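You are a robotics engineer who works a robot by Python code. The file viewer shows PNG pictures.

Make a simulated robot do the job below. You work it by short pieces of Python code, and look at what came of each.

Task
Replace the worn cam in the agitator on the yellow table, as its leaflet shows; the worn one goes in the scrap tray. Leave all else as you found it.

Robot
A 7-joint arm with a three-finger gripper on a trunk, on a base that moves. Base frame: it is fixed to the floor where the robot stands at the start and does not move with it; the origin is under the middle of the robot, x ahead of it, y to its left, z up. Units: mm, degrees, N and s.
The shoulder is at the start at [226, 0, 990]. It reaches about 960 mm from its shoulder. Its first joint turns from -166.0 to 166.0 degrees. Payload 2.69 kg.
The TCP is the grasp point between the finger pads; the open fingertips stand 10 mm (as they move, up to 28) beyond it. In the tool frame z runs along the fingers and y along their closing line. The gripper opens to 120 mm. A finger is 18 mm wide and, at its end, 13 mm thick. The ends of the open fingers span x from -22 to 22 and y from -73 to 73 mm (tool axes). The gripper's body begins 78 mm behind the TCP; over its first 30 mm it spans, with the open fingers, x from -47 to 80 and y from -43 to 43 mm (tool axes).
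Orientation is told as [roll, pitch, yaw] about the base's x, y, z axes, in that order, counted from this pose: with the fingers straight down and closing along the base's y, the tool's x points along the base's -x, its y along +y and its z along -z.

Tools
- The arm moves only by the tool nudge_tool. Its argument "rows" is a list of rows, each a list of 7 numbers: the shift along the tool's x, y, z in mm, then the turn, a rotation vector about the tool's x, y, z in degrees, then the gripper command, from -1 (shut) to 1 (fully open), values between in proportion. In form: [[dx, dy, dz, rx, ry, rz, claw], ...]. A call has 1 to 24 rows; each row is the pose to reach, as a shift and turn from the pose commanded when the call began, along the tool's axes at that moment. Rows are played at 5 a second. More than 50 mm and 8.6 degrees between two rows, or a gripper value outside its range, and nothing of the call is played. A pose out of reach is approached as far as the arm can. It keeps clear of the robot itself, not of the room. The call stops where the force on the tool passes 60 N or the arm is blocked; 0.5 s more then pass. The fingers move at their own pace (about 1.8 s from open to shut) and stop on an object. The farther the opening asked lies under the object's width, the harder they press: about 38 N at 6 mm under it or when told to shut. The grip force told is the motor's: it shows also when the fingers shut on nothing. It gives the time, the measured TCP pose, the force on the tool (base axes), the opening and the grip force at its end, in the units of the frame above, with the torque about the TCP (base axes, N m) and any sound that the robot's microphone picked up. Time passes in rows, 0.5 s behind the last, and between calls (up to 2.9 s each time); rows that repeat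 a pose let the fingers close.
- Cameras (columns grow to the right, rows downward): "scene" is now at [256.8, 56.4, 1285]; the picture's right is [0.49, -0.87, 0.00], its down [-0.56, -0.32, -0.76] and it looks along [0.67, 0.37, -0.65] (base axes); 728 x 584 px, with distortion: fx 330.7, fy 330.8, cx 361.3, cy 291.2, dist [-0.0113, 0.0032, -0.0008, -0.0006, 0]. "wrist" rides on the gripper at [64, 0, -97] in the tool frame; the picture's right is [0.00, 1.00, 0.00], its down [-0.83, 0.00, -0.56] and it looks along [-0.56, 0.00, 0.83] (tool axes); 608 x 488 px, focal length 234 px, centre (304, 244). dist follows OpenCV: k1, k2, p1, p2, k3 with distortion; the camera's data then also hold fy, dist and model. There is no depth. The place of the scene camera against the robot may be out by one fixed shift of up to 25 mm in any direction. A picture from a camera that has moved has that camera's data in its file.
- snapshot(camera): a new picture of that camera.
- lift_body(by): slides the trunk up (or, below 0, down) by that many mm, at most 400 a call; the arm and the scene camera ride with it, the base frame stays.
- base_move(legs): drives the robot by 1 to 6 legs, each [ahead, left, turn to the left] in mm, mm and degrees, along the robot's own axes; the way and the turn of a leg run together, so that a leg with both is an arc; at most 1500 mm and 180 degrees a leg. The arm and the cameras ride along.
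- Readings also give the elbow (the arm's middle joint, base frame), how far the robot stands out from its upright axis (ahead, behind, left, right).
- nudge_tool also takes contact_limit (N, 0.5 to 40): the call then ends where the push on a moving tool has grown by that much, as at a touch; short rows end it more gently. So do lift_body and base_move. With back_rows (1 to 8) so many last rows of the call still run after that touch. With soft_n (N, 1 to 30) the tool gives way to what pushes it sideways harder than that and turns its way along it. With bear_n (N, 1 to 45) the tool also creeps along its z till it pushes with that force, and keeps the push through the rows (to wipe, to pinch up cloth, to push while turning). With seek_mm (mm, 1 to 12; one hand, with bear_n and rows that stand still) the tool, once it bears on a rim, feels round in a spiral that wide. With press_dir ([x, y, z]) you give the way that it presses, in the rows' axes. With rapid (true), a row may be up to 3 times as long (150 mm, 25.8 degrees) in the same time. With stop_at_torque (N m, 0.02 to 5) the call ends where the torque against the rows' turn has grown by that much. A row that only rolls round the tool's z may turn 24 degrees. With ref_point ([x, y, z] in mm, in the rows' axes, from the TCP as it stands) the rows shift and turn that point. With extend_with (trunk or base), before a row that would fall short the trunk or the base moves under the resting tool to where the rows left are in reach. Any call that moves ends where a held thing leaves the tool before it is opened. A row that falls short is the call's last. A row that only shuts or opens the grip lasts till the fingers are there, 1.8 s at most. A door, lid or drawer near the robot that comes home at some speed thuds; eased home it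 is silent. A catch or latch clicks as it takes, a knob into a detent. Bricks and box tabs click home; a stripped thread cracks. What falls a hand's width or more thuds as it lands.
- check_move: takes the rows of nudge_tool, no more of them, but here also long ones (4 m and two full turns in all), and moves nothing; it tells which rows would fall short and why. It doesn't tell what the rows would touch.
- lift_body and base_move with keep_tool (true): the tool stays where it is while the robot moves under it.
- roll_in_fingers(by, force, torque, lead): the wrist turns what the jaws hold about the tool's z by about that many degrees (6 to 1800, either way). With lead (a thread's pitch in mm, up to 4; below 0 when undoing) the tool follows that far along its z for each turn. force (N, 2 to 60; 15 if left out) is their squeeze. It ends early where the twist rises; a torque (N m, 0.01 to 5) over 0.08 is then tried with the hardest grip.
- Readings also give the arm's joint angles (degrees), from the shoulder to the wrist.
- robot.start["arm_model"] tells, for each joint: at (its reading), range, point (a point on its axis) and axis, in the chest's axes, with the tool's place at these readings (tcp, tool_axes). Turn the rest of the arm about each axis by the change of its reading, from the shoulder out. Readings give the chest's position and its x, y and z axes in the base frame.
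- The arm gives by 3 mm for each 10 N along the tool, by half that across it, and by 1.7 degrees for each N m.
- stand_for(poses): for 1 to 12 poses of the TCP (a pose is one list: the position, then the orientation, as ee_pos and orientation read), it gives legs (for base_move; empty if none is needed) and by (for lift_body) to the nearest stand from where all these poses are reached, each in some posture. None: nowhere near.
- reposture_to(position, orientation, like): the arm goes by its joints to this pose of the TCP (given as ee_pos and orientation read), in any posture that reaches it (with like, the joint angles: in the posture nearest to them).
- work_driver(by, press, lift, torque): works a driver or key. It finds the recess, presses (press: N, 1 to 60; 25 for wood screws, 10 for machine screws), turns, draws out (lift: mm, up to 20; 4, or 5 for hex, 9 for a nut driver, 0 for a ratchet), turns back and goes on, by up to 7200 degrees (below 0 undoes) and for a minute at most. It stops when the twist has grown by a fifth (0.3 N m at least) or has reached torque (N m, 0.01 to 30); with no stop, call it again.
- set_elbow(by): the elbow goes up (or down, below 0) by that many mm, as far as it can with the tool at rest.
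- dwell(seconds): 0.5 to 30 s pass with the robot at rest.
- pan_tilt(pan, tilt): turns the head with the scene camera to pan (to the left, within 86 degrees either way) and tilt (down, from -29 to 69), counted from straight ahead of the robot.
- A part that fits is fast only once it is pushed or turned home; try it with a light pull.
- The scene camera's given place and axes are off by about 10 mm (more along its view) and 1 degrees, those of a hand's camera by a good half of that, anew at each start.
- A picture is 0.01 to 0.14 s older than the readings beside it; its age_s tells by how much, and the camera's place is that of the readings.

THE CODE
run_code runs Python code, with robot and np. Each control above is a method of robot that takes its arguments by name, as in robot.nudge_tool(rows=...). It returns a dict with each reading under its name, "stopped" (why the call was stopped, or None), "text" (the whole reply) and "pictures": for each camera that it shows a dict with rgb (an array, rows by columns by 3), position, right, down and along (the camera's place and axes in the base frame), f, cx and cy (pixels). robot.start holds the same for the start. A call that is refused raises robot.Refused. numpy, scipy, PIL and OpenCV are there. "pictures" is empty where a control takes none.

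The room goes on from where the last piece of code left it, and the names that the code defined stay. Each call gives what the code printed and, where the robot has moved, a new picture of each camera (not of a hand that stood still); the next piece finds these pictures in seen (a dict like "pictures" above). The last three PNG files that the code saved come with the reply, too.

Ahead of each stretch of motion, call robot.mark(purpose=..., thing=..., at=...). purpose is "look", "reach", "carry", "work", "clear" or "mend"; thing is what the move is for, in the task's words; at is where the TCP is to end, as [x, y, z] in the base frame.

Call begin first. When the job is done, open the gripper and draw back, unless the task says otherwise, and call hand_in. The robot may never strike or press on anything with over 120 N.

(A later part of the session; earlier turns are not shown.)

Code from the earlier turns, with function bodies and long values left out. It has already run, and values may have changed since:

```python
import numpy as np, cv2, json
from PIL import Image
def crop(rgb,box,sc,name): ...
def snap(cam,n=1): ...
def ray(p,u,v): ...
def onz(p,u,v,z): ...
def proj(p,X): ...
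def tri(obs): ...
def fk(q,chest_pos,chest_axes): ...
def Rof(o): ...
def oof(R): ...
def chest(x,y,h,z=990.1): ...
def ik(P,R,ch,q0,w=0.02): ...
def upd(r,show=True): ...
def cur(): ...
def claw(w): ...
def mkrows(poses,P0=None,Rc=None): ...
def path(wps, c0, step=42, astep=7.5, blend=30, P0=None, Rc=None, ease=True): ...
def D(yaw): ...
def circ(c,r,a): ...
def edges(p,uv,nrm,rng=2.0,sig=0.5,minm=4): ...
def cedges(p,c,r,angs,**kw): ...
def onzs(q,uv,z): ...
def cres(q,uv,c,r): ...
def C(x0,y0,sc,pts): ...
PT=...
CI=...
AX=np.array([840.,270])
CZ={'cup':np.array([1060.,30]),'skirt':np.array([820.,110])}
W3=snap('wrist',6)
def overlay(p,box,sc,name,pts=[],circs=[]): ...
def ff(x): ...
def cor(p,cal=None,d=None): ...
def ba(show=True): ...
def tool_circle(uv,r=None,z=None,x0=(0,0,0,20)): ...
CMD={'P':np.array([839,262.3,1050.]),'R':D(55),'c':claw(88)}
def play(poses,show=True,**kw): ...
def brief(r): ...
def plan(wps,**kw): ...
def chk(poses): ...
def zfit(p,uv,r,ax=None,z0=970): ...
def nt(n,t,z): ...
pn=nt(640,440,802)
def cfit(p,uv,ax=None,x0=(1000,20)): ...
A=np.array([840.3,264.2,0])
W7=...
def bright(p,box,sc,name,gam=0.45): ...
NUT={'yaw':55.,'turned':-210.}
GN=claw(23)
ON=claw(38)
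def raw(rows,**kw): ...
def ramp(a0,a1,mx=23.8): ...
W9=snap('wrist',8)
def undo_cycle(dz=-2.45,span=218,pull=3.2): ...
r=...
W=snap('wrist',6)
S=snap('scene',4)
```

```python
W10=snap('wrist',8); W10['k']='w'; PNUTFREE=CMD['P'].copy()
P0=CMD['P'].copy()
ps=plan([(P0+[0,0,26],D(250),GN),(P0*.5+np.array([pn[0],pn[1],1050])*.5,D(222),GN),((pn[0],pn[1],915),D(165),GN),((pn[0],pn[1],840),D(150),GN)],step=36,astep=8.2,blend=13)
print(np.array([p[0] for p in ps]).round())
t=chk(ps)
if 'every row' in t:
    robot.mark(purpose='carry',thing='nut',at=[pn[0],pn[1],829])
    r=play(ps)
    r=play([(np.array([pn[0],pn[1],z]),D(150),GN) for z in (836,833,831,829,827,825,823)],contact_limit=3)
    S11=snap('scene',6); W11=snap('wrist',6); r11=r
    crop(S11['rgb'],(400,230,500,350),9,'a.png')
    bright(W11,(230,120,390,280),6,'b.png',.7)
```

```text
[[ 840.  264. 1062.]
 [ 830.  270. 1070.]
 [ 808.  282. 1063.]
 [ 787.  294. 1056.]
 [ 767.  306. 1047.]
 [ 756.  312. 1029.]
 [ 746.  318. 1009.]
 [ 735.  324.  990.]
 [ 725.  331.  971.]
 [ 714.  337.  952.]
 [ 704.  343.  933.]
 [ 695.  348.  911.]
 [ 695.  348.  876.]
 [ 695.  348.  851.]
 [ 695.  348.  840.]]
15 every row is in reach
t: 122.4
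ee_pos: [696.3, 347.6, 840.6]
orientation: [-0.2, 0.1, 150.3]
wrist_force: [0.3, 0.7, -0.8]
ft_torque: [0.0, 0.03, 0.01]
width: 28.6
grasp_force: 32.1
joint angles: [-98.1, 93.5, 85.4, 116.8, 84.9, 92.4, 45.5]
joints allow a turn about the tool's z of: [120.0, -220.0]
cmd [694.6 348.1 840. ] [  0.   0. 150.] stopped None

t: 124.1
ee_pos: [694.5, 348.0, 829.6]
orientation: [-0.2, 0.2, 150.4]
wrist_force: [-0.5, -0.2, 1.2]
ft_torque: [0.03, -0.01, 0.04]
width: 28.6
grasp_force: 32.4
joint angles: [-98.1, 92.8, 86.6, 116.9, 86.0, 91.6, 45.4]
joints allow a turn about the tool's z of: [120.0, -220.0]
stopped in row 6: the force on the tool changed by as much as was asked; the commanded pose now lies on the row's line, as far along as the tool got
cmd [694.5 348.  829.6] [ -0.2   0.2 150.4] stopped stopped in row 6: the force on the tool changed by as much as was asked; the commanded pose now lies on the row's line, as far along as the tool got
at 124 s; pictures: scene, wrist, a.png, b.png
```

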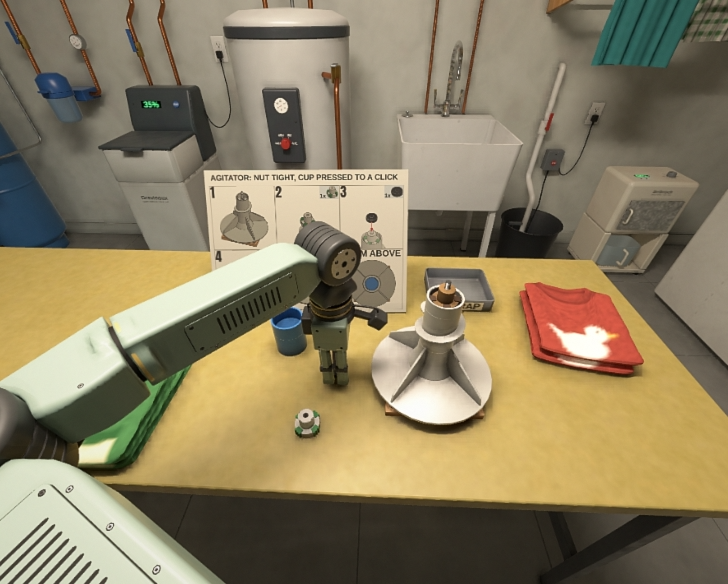

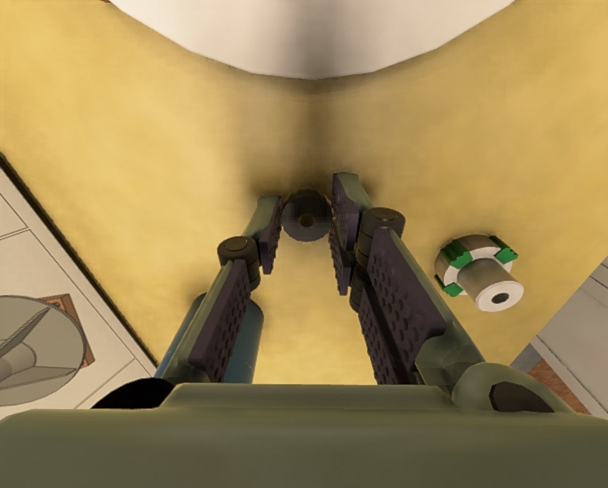

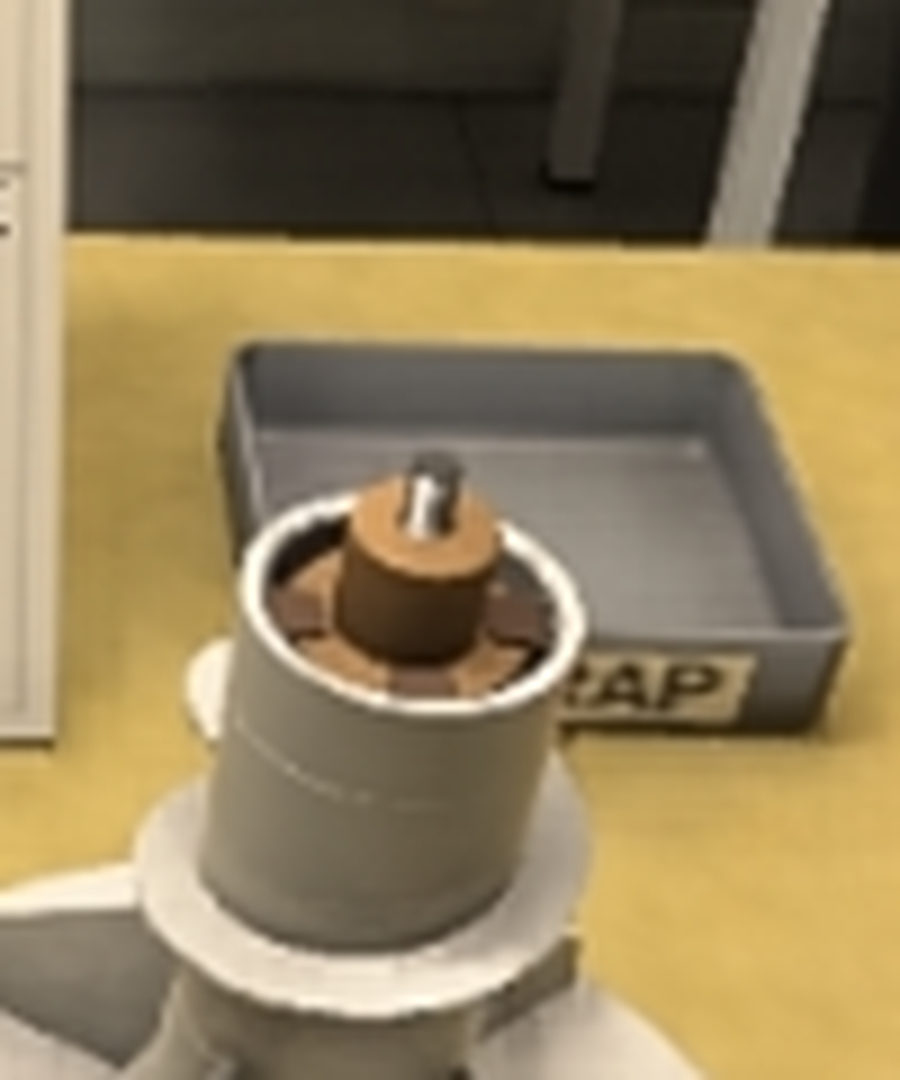

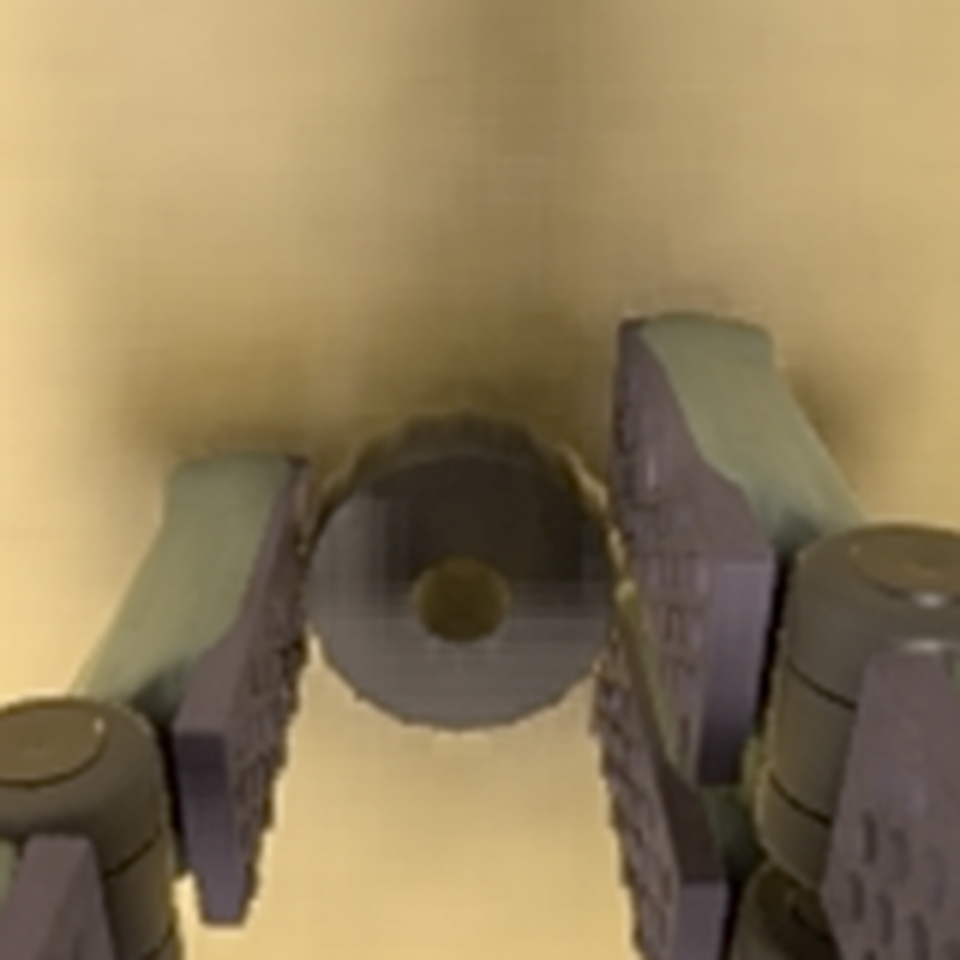

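```python
S11['k']='s';W11['k']='w';W9['k']='w'
print('hub top',cfit(S11,C(400,230,9,[(348,516),(503,535),(425,578),(380,480),(480,495)]),x0=(1008,12)))
print('hub base',zfit(S11,C(400,230,9,[(408,663)]),12,z0=990))
print('stud top',cfit(S11,C(400,230,9,[(408,467),(464,472),(437,451)]),x0=(1019,4)))
print('rim in',cfit(S11,C(400,230,9,[(262,590),(560,625),(425,698)]),x0=(991,24)))
def topview(p,c,half=35,sc=14,gam=.7):
    q=cor(p); n=int(2*half*sc); g_=(np.arange(n)+.5)/sc-half
    Xg,Yg=np.meshgrid(g_,-g_); P=np.stack([c[0]+Xg.ravel(),c[1]+Yg.ravel(),np.full(n*n,c[2])],1)-q['position']
    cc=np.stack([P@q['right'],P@q['down'],P@q['along']],1); x=cc[:,0]/cc[:,2]; y=cc[:,1]/cc[:,2]
    if 'dist' in q:
        k1,k2,p1,p2,_=q['dist']; r2_=x*x+y*y; f_=1+k1*r2_+k2*r2_**2
        x,y=x*f_+2*p1*x*y+p2*(r2_+2*x*x),y*f_+p1*(r2_+2*y*y)+2*p2*x*y
    u=x*q['f']+q['cx']-.5; v=y*q.get('fy',q['f'])+q['cy']-.5
    im=cv2.remap((255*(p['rgb']/255.)**gam).astype(np.uint8),u.reshape(n,n).astype(np.float32),v.reshape(n,n).astype(np.float32),cv2.INTER_CUBIC)
    return im
def marks(im,half=35,sc=14,rs=(12,20,24,27)):
    im=im.copy(); m=int(half*sc)
    for r_ in rs:
        for a in np.arange(0,360,5): cv2.circle(im,(int(m+r_*sc*np.cos(np.radians(a))),int(m-r_*sc*np.sin(np.radians(a)))),2 if a%45==0 else 1,(255,0,0) if a%45 else (0,255,255),-1)
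    return im
Image.fromarray(np.hstack([marks(topview(W7,[*AX,987],sc=11,gam=.45),sc=11),marks(topview(W10,[*AX,987],sc=11),sc=11)])).save('a.png')
crop(W11['rgb'],(425,222,535,322),11,'b.png')
```

```text
hub top (array([1007.2,   12.4]), np.float64(0.3))
hub base 988.7
stud top (array([1018.3,    4.5]), np.float64(0.37))
rim in (array([991.8,  23.6]), np.float64(0.21))
at 124 s; pictures: a.png, b.png
```

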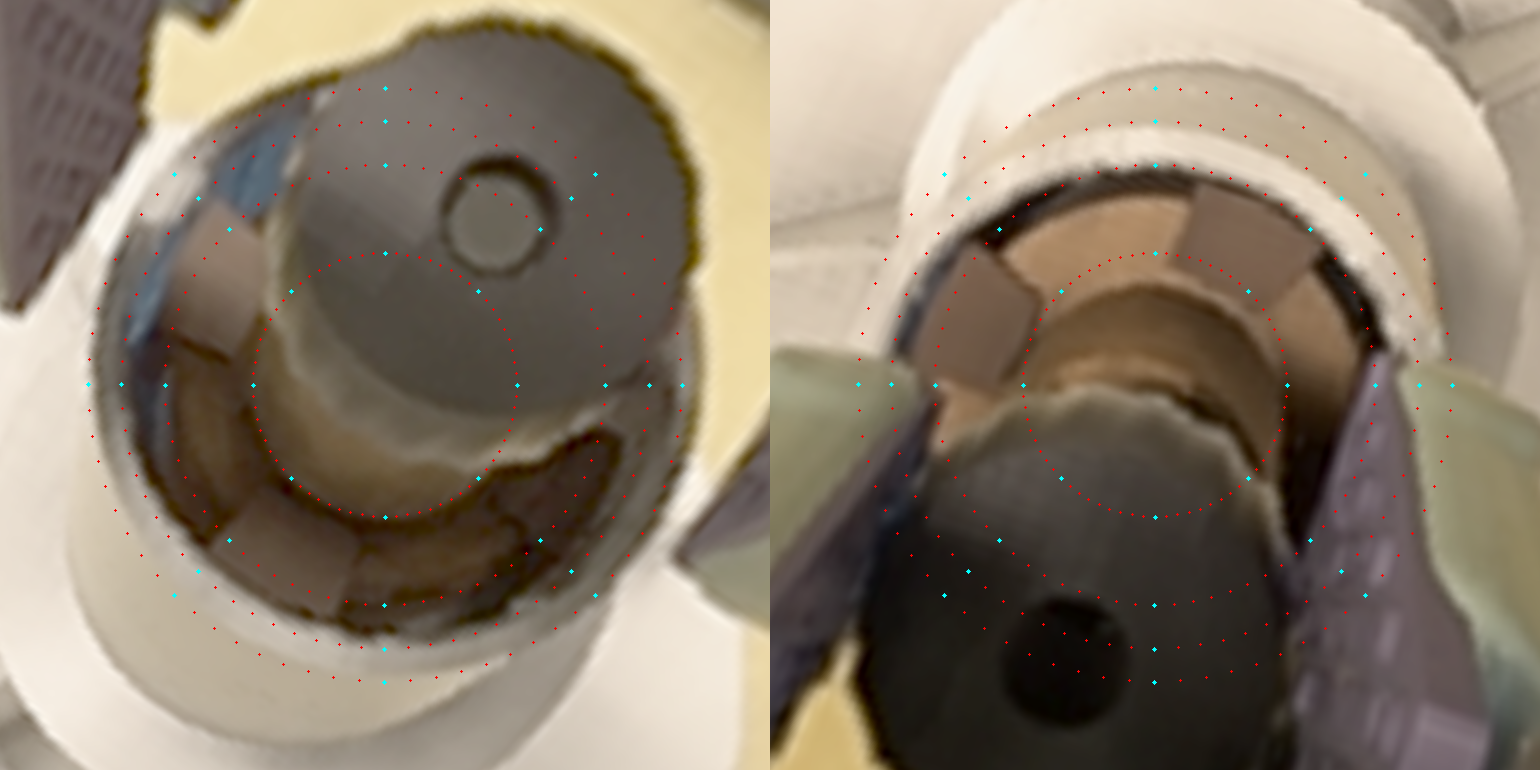

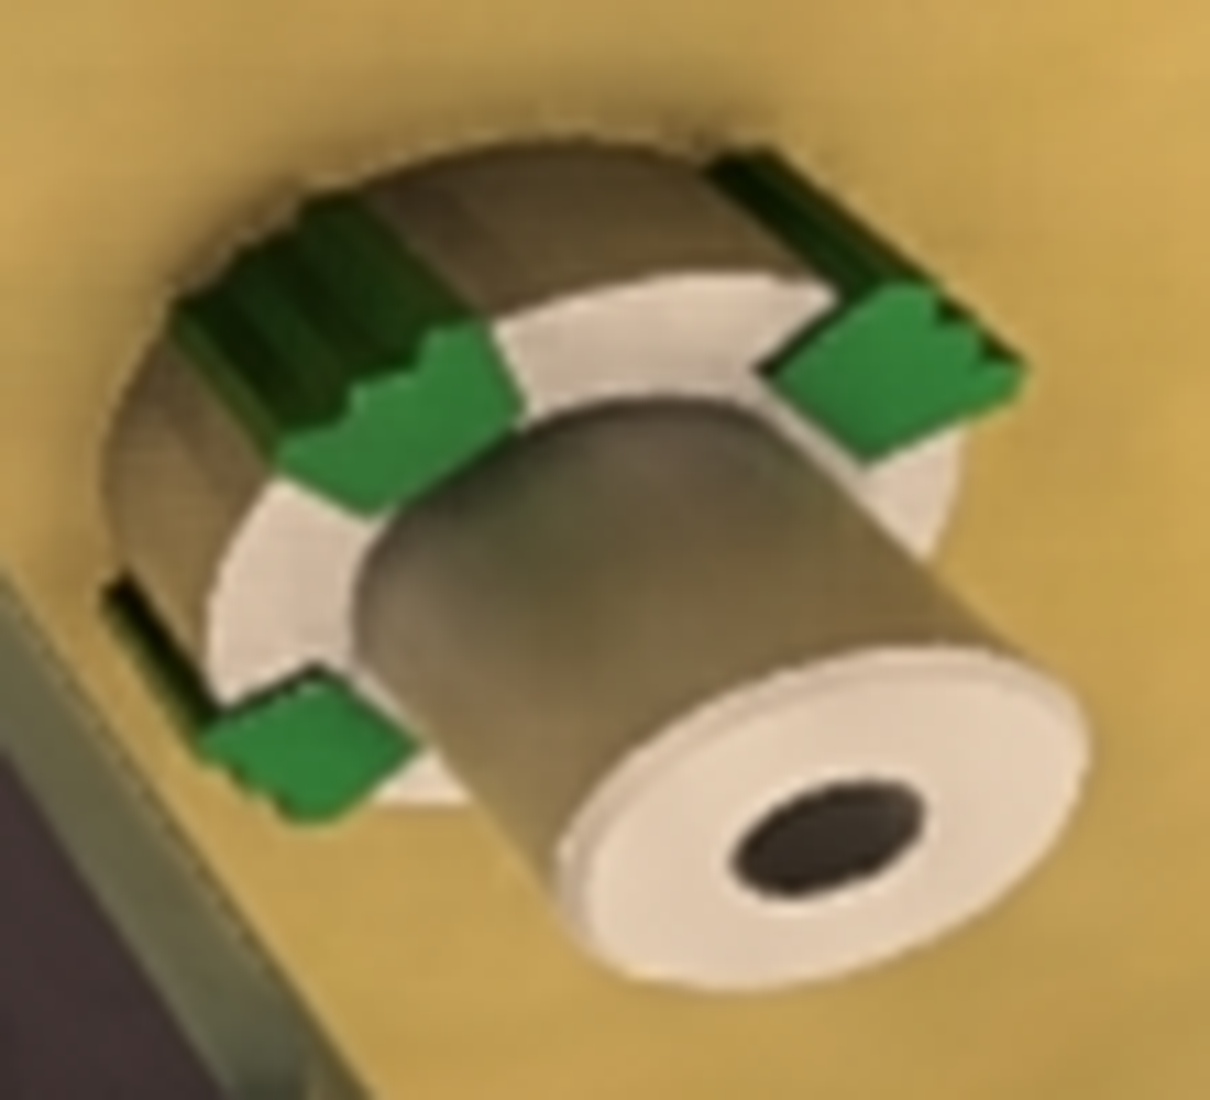

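```python
PNUTPARK=CMD['P'].copy(); RNUTPARK=CMD['R'].copy()
robot.mark(purpose='clear',thing='nut',at=(PNUTPARK+[0,0,60]).tolist())
r=play([(PNUTPARK,RNUTPARK,claw(42))],show=False)
A=np.array([840.0,264.1,0])
o=claw(42)
ps=plan([(PNUTPARK+[0,0,85],D(138),o),((768,306,1066),D(88),o),(A+[0,0,1066],D(64),o),(A+[0,0,1023],D(60),o)],step=36,astep=8.2,blend=18)
print(np.array([p[0] for p in ps]).round())
t=chk(ps)
if 'every row' in t:
    robot.mark(purpose='reach',thing='worn cam',at=(A+[0,0,1023]).tolist())
    r=play(ps)
    S12=snap('scene',6); W12=snap('wrist',10); r12=r; S12['k']='s';W12['k']='w'
    crop(S12['rgb'],(400,230,500,350),9,'a.png')
    bright(W12,(230,120,390,280),8,'b.png',.55)
```

```text
[[ 694.  348.  843.]
 [ 694.  348.  871.]
 [ 695.  348.  905.]
 [ 703.  343.  932.]
 [ 714.  337.  955.]
 [ 726.  330.  979.]
 [ 737.  324. 1003.]
 [ 749.  317. 1026.]
 [ 760.  310. 1050.]
 [ 776.  301. 1066.]
 [ 799.  288. 1066.]
 [ 822.  274. 1066.]
 [ 839.  265. 1056.]
 [ 840.  264. 1033.]
 [ 840.  264. 1023.]]
15 every row is in reach
t: 128.4
ee_pos: [842.1, 263.5, 1022.7]
orientation: [0.2, 0.2, 59.7]
wrist_force: [-0.3, -0.1, 2.6]
ft_torque: [-0.01, -0.06, 0.01]
width: 41.5
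grasp_force: 0.1
joint angles: [-74.7, 108.0, 68.0, 107.1, 65.5, 104.6, 116.0]
joints allow a turn about the tool's z of: [60.0, -50.0]
cmd [ 840.   264.1 1023. ] [ 0.  0. 60.] stopped None
at 128 s; pictures: scene, wrist, a.png, b.png
```

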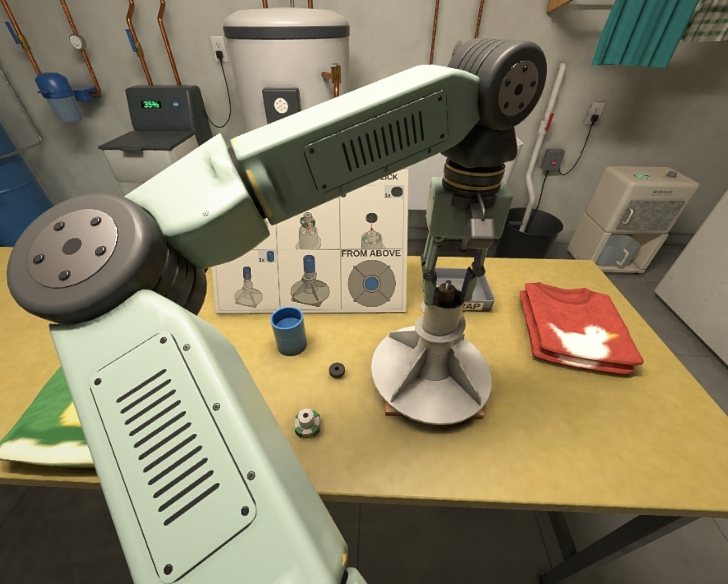

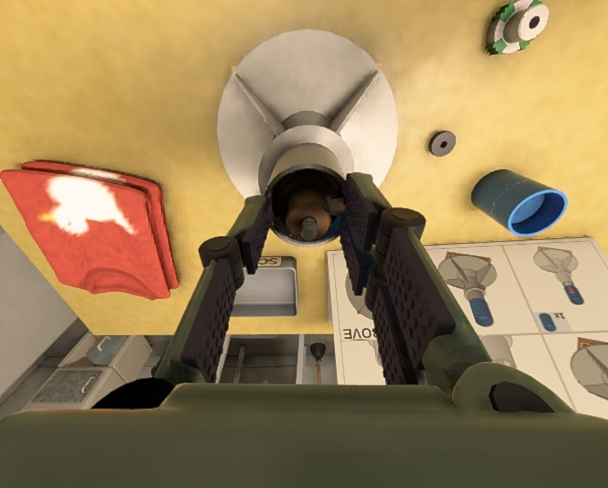

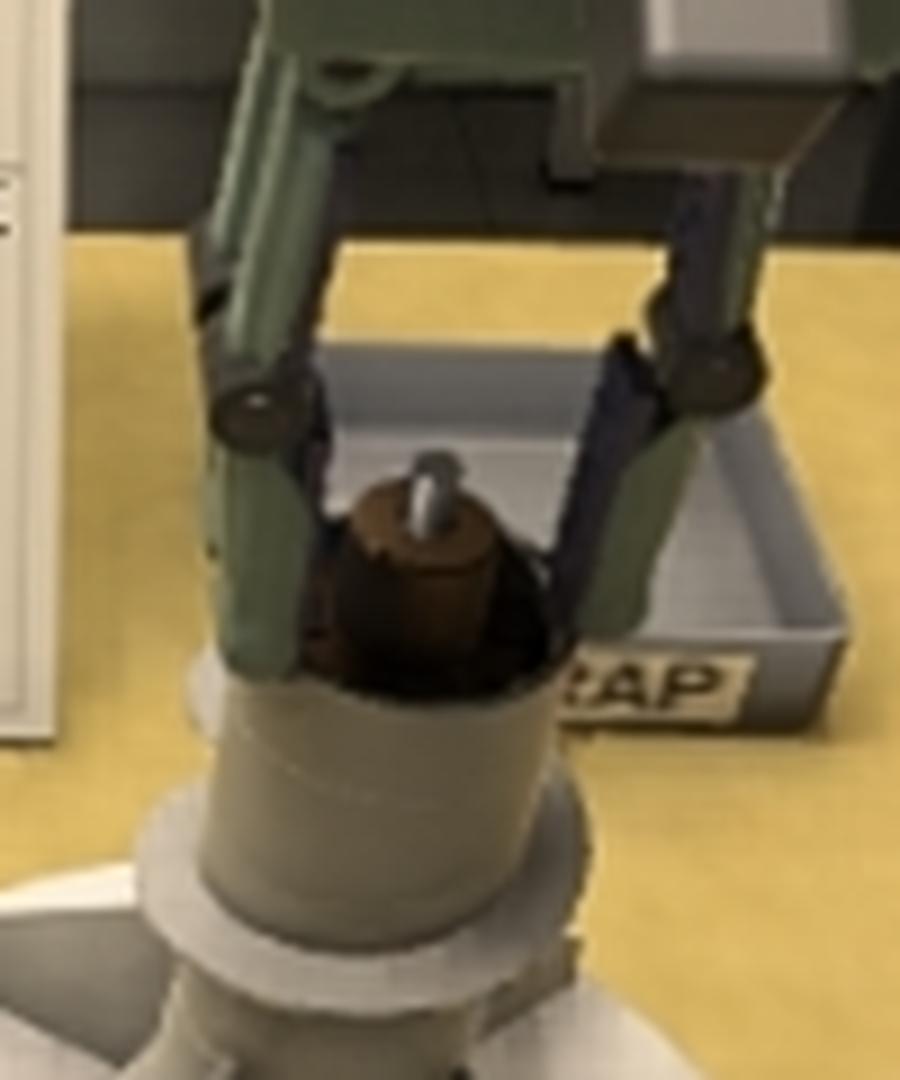

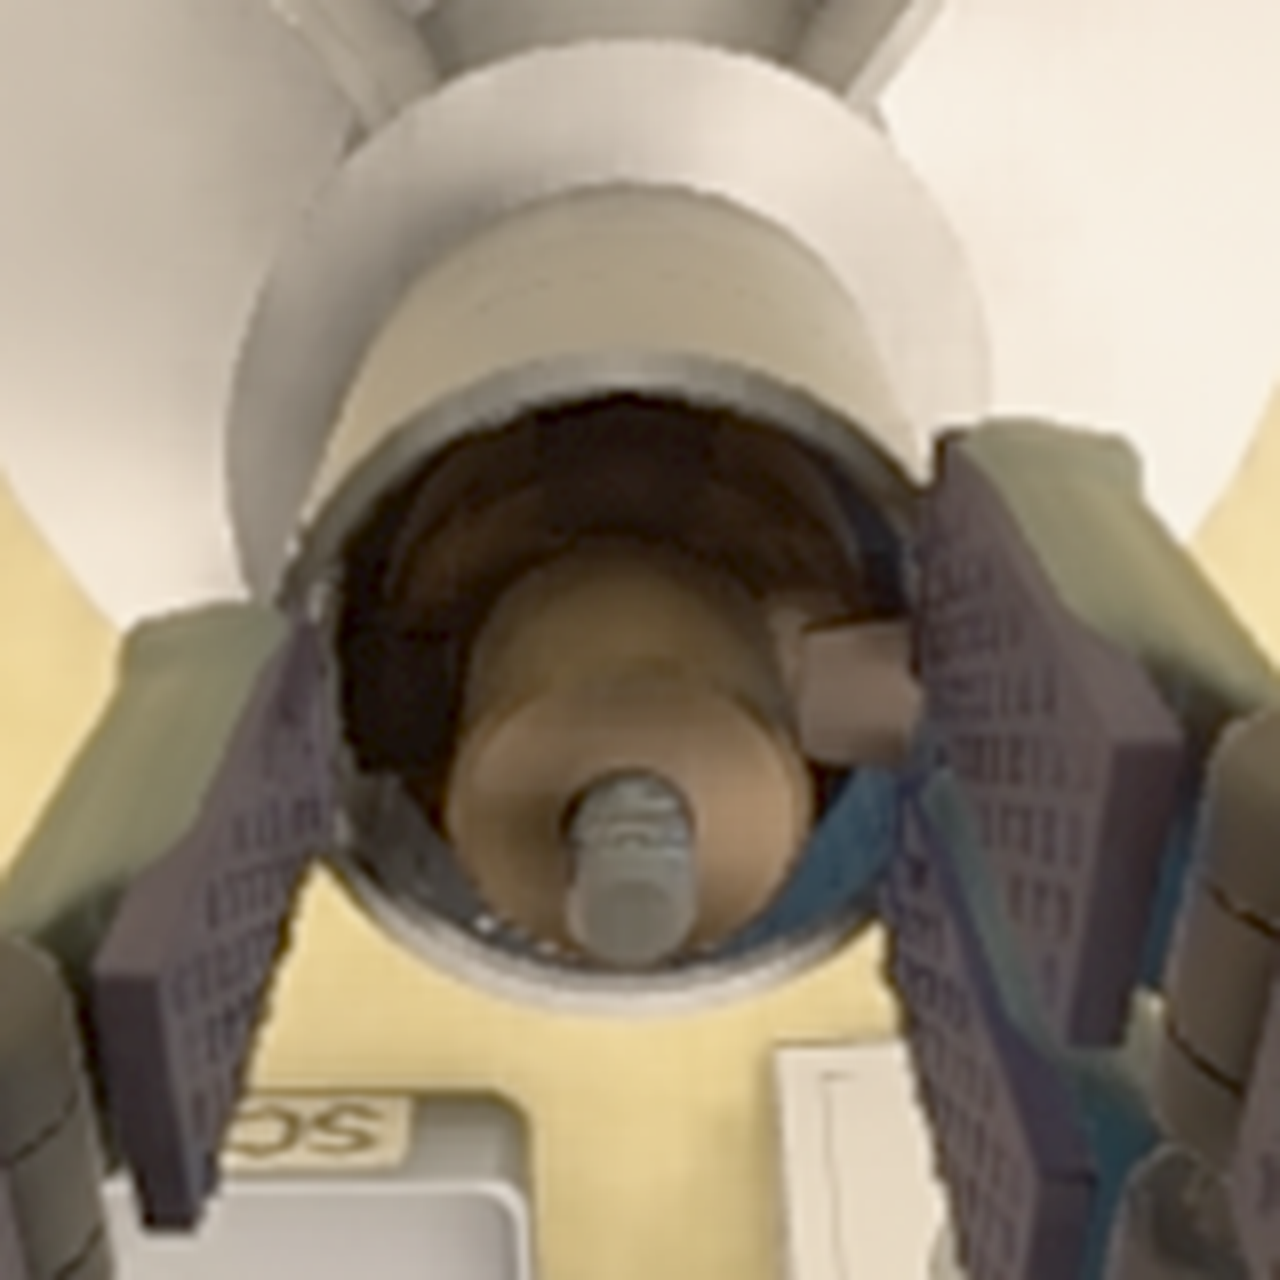

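```python
rim12=C(230,120,8,[(630,350),(450,397),(810,395),(630,1020),(450,975),(810,972),(350,895),(875,918),(320,520)])
hub12=C(230,120,8,[(443,820),(812,820),(630,662),(500,710),(760,712),(490,915),(765,915)])
print(tool_circle(rim12,r=27,x0=(0,0,30,27)),tool_circle(hub12,r=12.2,x0=(0,0,15,12)),tool_circle(C(230,120,8,[(566,908),(697,908),(631,965)]),z=4,x0=(0,0,4,4)))
CI['rim'].append((W12,rim12))
CI['rim'].append((W10,C(230,120,8,[(620,255),(450,305),(780,298),(360,385),(870,385)])))
CI['hub']=[(W12,hub12),(S11,C(400,230,9,[(348,516),(503,535),(425,578),(380,480),(480,495)]))]; CZ['hub']=np.array([1007.,12.2])
for W in (W12,W10): CI['skirt'].append((W,cedges(W,[*AX,CZ['skirt'][0]],CZ['skirt'][1],np.arange(130,350,10)+(0 if W is W12 else 190),rng=3,minm=10)))
PT['cam'].append((W11,425+828/11,222+838/11))
crop(W12['rgb'],(475,0,565,70),12,'a.png'); crop(W10['rgb'],(130,165,190,215),16,'b.png')
X=ba()
```

```text
(array([-1.11,  1.16, 31.06, 27.  ]), np.float64(0.38)) (array([-1.45,  0.95, 15.49, 12.2 ]), np.float64(0.37)) (array([-1.04,  1.1 ,  4.  ,  4.12]), np.float64(0.0))
cam [611.7 271.3 833.8] 0.4
fa [840.  487.6 857.7] 0.2
lc [896.1 429.6 797.3] 0.5
tc [1169.7 -144.8  800.1] 0.4
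bc [731.8 231.9 803.4] 0.6
cup [1057.2   30.2] [0.26 0.35 0.36 0.1  0.63]
skirt [825.9 104.7] [0.34 0.39 0.48 0.38 0.41 0.23 0.28 0.15]
rim [992.4  26.8] [0.32 0.35 0.39 0.28]
nut [1022.7   14.2] [0.33 0.27]
hole [1022.7    4.1] [0.31 0.33]
hub [1008.7   12. ] [0.43 0.29]
cal {'w': array([-0.44,  2.02,  2.22, -0.47, -0.45, -0.25]), 's': array([-0.74, 14.16, 13.02,  0.3 ,  0.13,  0.27])} sd [0.17 0.58 0.93 0.09 0.06 0.06 1.29 1.56 1.48 0.14 0.13 0.12]
axis [840.4 263.8] [0.4 0.4] fing [ 8.8 13.1  0.8] [ 9.9 21.6 27.8]
at 128 s; pictures: a.png, b.png
```

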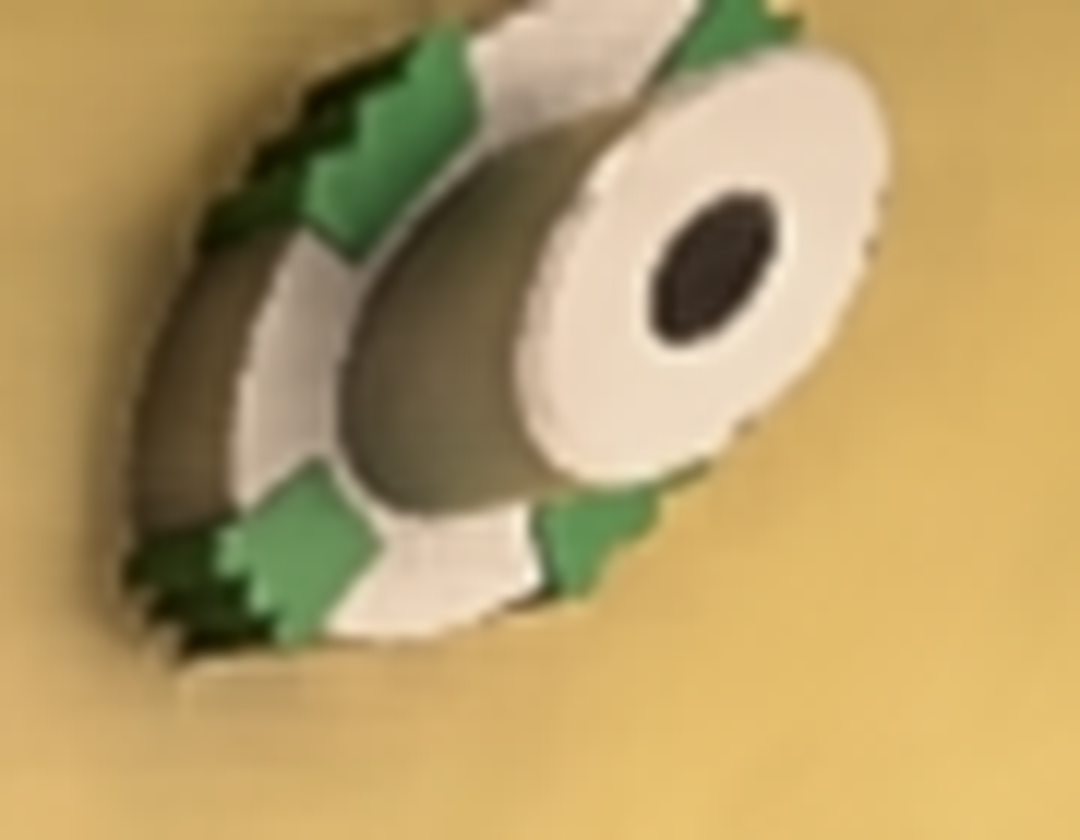

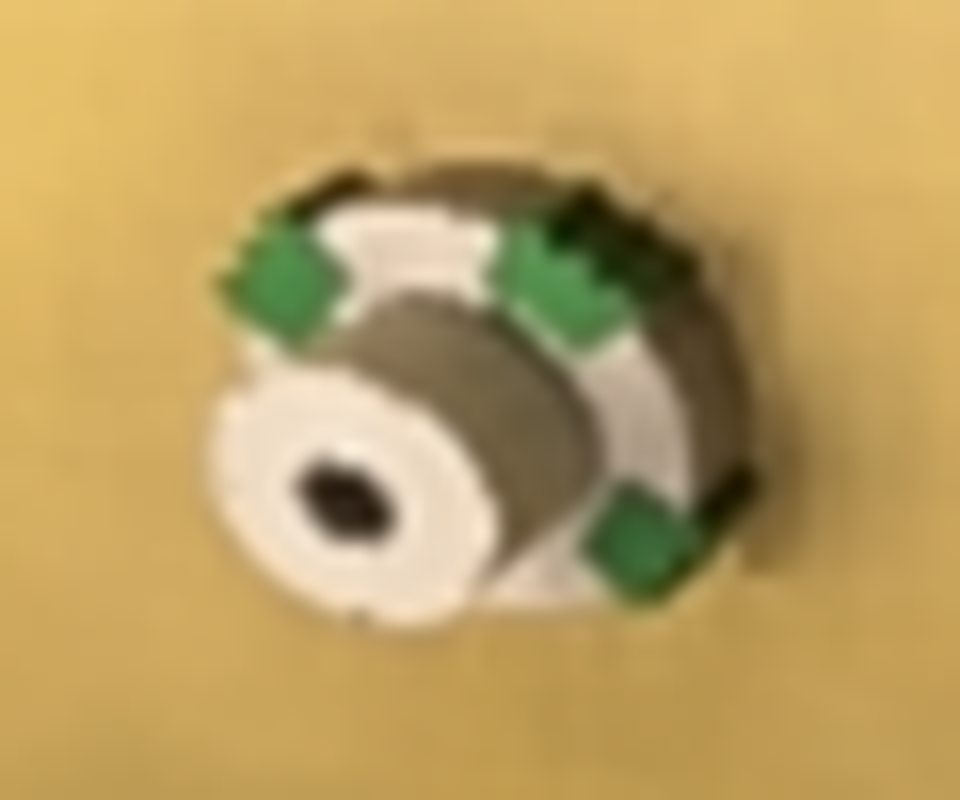

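```python
GC=claw(18)
P=CMD['P']+CMD['R']@[-1.1,1.1,-2.0]; PCAM=P.copy()
robot.mark(purpose='reach',thing='worn cam',at=P.tolist())
r=play([(P,D(60),claw(38)),(P,D(60),GC)])
W13=snap('wrist',10); W13['k']='w'
if abs(r['width']-24)<3 and np.linalg.norm(r['wrist_force'])<10:
    robot.mark(purpose='carry',thing='worn cam',at=(P+[0,0,58]).tolist())
    r=play([(P+[0,0,dz],D(60),GC) for dz in (2,6,12,20,30,41,52,58)])
    S14=snap('scene',6); W14=snap('wrist',10); r14=r; S14['k']='s';W14['k']='w'
    crop(S14['rgb'],(400,210,500,340),9,'a.png')
    bright(W14,(230,120,390,280),8,'b.png',.55)
```

```text
t: 129.3
ee_pos: [841.0, 264.9, 1023.5]
orientation: [-0.2, 0.0, 59.7]
wrist_force: [0.8, 0.6, 0.1]
ft_torque: [-0.01, -0.04, -0.02]
width: 22.7
grasp_force: 24.3
joint angles: [-74.8, 107.9, 67.8, 106.9, 65.6, 104.6, 116.2]
joints allow a turn about the tool's z of: [60.0, -50.0]
cmd [ 839.6  265.6 1025. ] [ 0.  0. 60.] stopped None

t: 131.3
ee_pos: [841.1, 265.3, 1081.8]
orientation: [-0.2, 0.0, 59.7]
wrist_force: [0.0, -1.2, -0.4]
ft_torque: [0.0, 0.0, 0.03]
width: 22.7
grasp_force: 23.5
joint angles: [-73.1, 112.1, 63.6, 100.2, 61.8, 109.7, 117.8]
joints allow a turn about the tool's z of: [50.0, -20.0]
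cmd [ 839.6  265.6 1083. ] [ 0.  0. 60.] stopped None
at 131 s; pictures: scene, wrist, a.png, b.png
```

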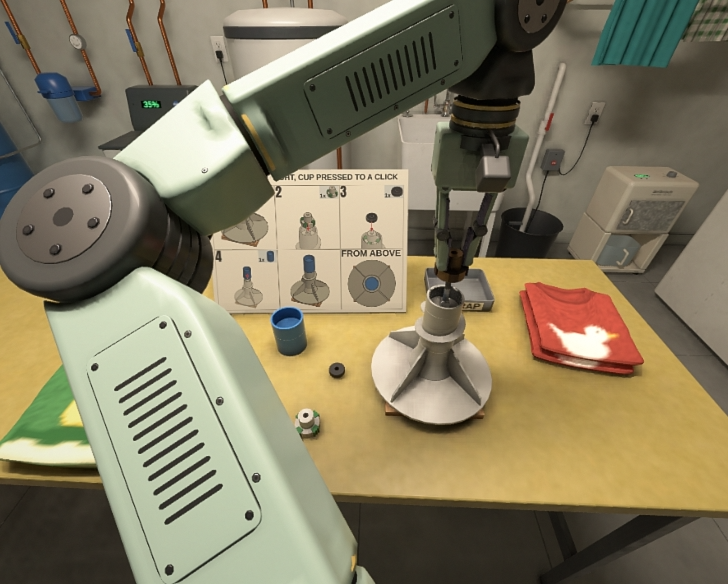

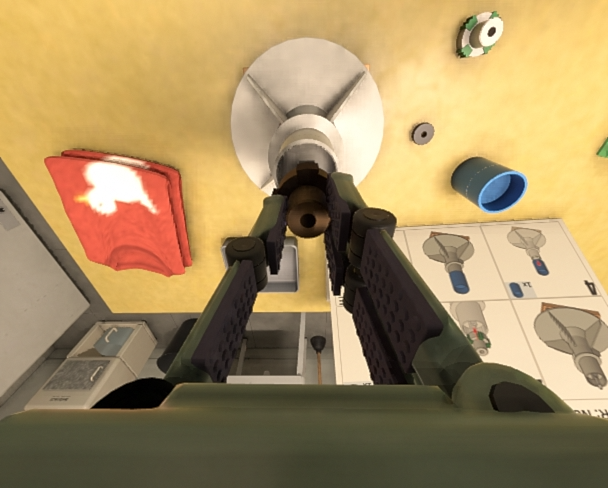

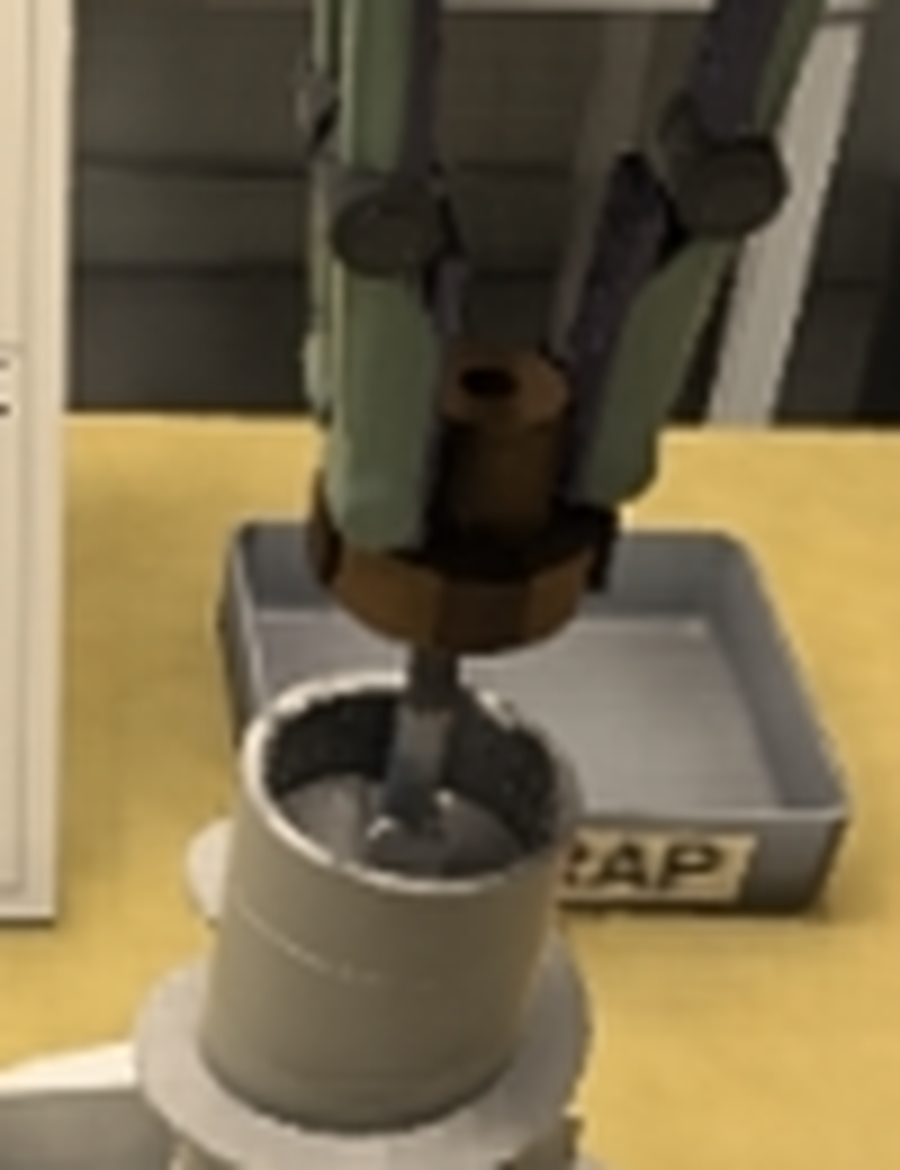

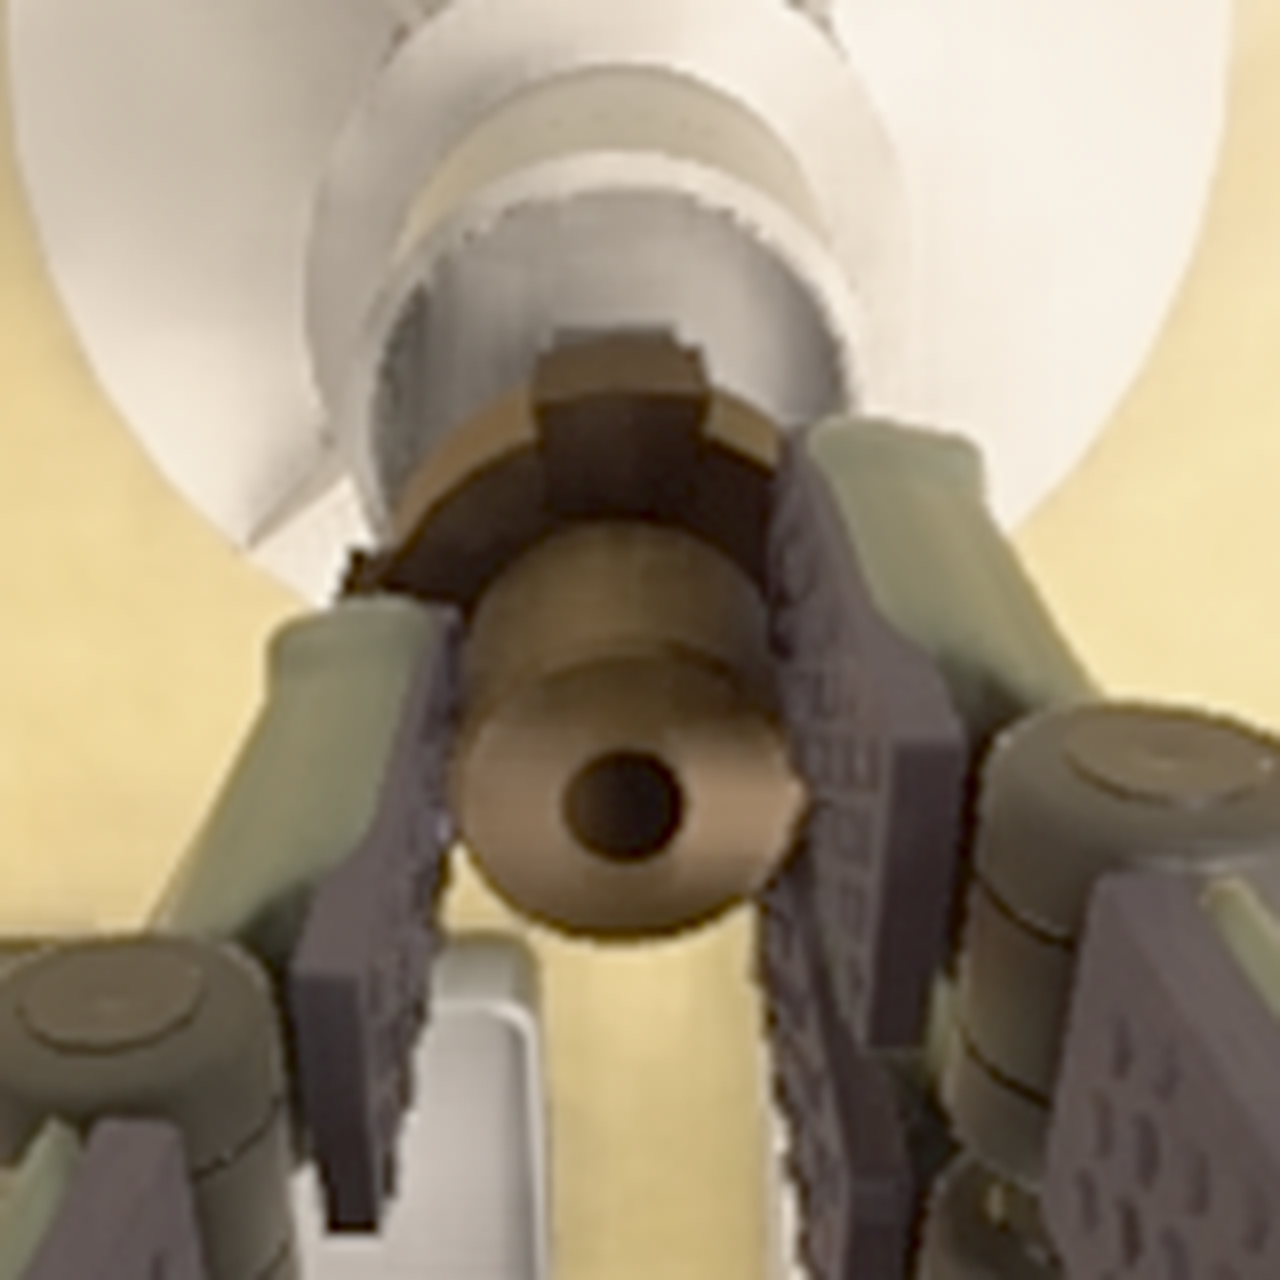

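```python
q=cor(W7); print('tray (wrist)',[onz(cor(W3),*uv,829).round() for uv in C(150,80,4,[(305,738),(372,915),(637,897)])])
PT_=np.array([1029.,417,0])
ps=plan([((905,315,1075),D(60),GC),(PT_+[0,0,975],D(60),GC),(PT_+[0,0,915],D(60),GC)],step=38,blend=25)
print(np.array([p[0] for p in ps]).round())
def clear_arm(r):
    t,R,pts=fk(r['joint angles'],np.array(r['chest position']),r['chest axes'])
    top=np.array([*AX,1020]); out=[]
    for a,b in ((pts[1],pts[3]),(pts[3],pts[4]),(pts[4],pts[5])):
        u=np.clip((top-a)@(b-a)/((b-a)@(b-a)),0,1); c=a+u*(b-a); out.append((c-top).round())
    return out
t=chk(ps+[(PT_+[0,0,z],D(60),GC) for z in (880,850)])
if 'every row' in t:
    robot.mark(purpose='carry',thing='worn cam',at=(PT_+[0,0,853]).tolist())
    r=play(ps); print(r['elbow'],clear_arm(r))
    S15=snap('scene',6); W15=snap('wrist',6); S15['k']='s';W15['k']='w'
    crop(S15['rgb'],(400,230,500,350),9,'a.png')
```

```text
tray (wrist) [array([1068.,  346.,  829.]), array([1124.,  449.,  829.]), array([1006.,  514.,  829.])]
[[ 851.  274. 1082.]
 [ 874.  292. 1079.]
 [ 902.  313. 1073.]
 [ 927.  333. 1058.]
 [ 950.  352. 1039.]
 [ 974.  372. 1019.]
 [ 997.  391. 1000.]
 [1020.  410.  981.]
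 [1029.  417.  951.]
 [1029.  417.  926.]
 [1029.  417.  915.]]
13 every row is in reach
t: 134.0
ee_pos: [1030.8, 415.4, 913.1]
orientation: [-0.1, 0.0, 59.7]
wrist_force: [-0.8, 0.3, -1.1]
ft_torque: [-0.01, 0.02, -0.01]
width: 22.7
grasp_force: 23.7
joint angles: [-39.2, 99.8, 87.2, 52.8, 83.8, 98.2, 140.8]
joints allow a turn about the tool's z of: [30.0, -310.0]
cmd [1029.  417.  915.] [ 0.  0. 60.] stopped None

[710.1, 257.6, 1095.5] [array([-131.,   -5.,   74.]), array([-58.,  51.,  89.]), array([-37.,  68.,  94.])]
at 134 s; pictures: scene, wrist, a.png
```

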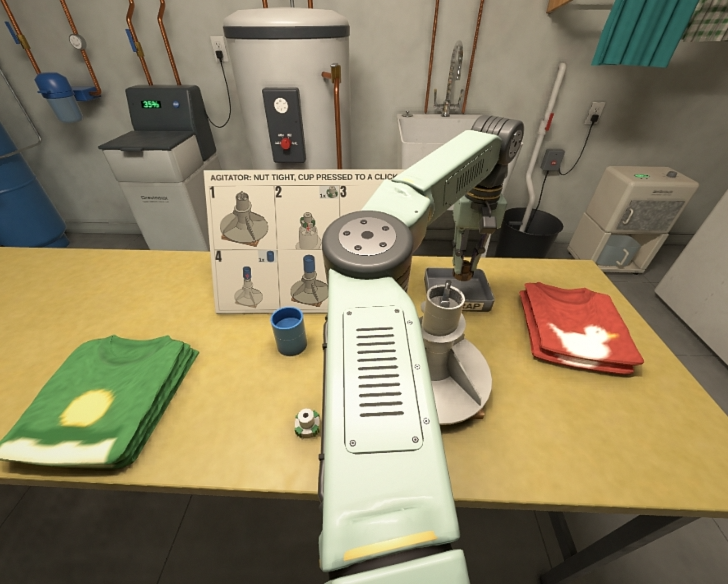

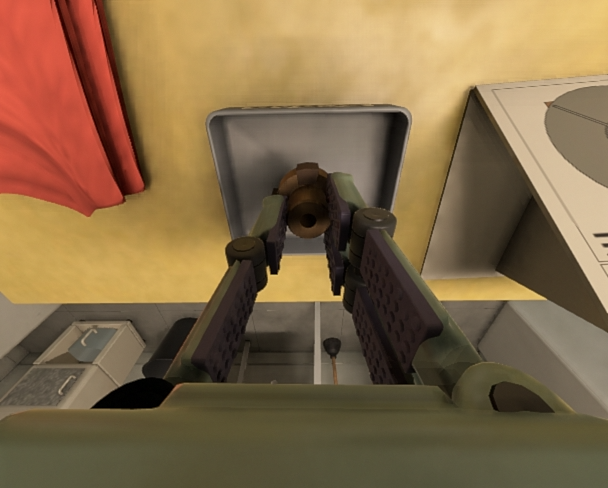

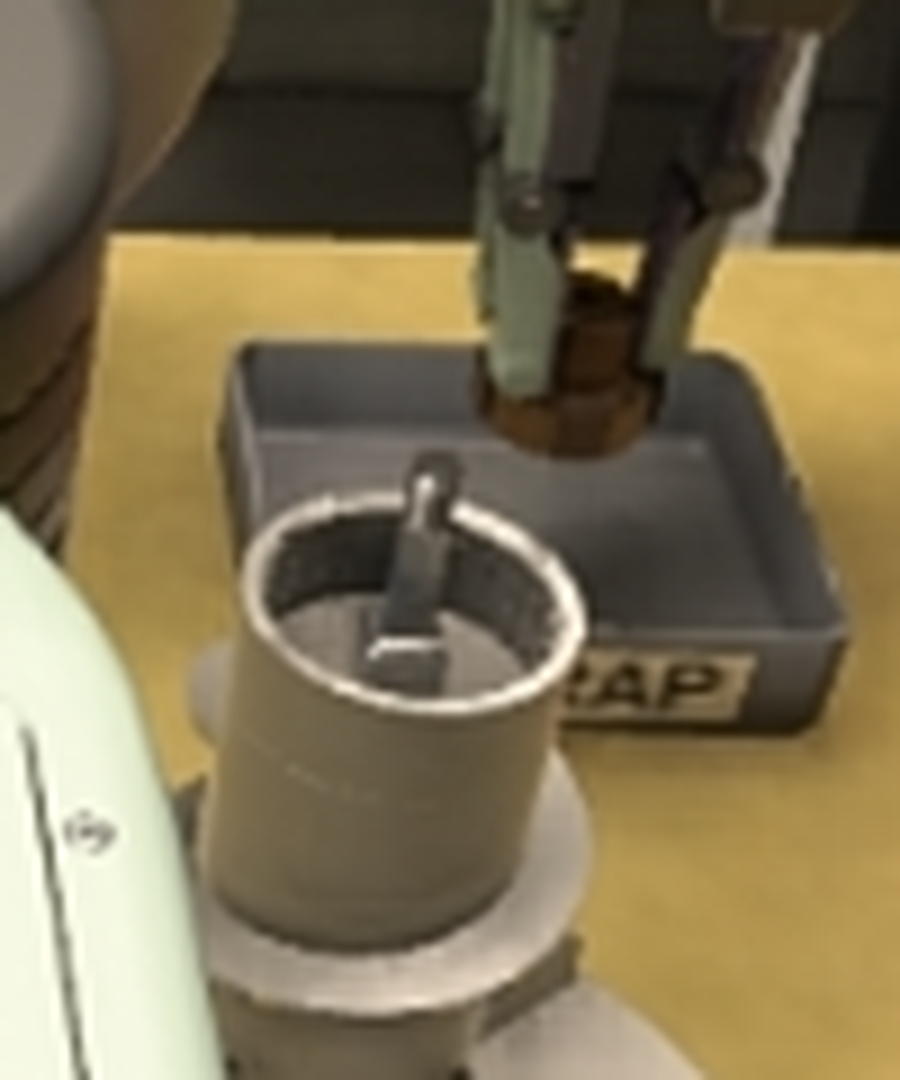

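```python
r=play(plan([(PT_+[0,0,863],D(60),GC)],step=22),show=False); print(r['ee_pos'],r['wrist_force'],clear_arm(r))
r=play([(PT_+[0,0,z],D(60),GC) for z in (859,856,854,852,850,848,846,844)],contact_limit=3)
```

```text
[1030.9, 415.0, 861.3] [0.6, -0.5, -0.7] [array([-138.,    1.,   49.]), array([-53.,  63.,  59.]), array([-31.,  76.,  61.])]
t: 136.7
ee_pos: [1029.5, 414.9, 854.1]
orientation: [-0.2, 0.0, 59.7]
wrist_force: [0.3, 0.0, 0.7]
ft_torque: [0.01, -0.01, 0.02]
width: 22.3
grasp_force: 23.4
joint angles: [-40.6, 95.3, 89.4, 56.1, 85.9, 93.4, 139.4]
joints allow a turn about the tool's z of: [30.0, -310.0]
stopped in row 5: the force on the tool changed by as much as was asked; the commanded pose now lies on the row's line, as far along as the tool got
cmd [1029.5  414.9  854.1] [-0.2  0.  59.7] stopped stopped in row 5: the force on the tool changed by as much as was asked; the commanded pose now lies on the row's line, as far along as the tool got
at 137 s; pictures: scene, wrist
```

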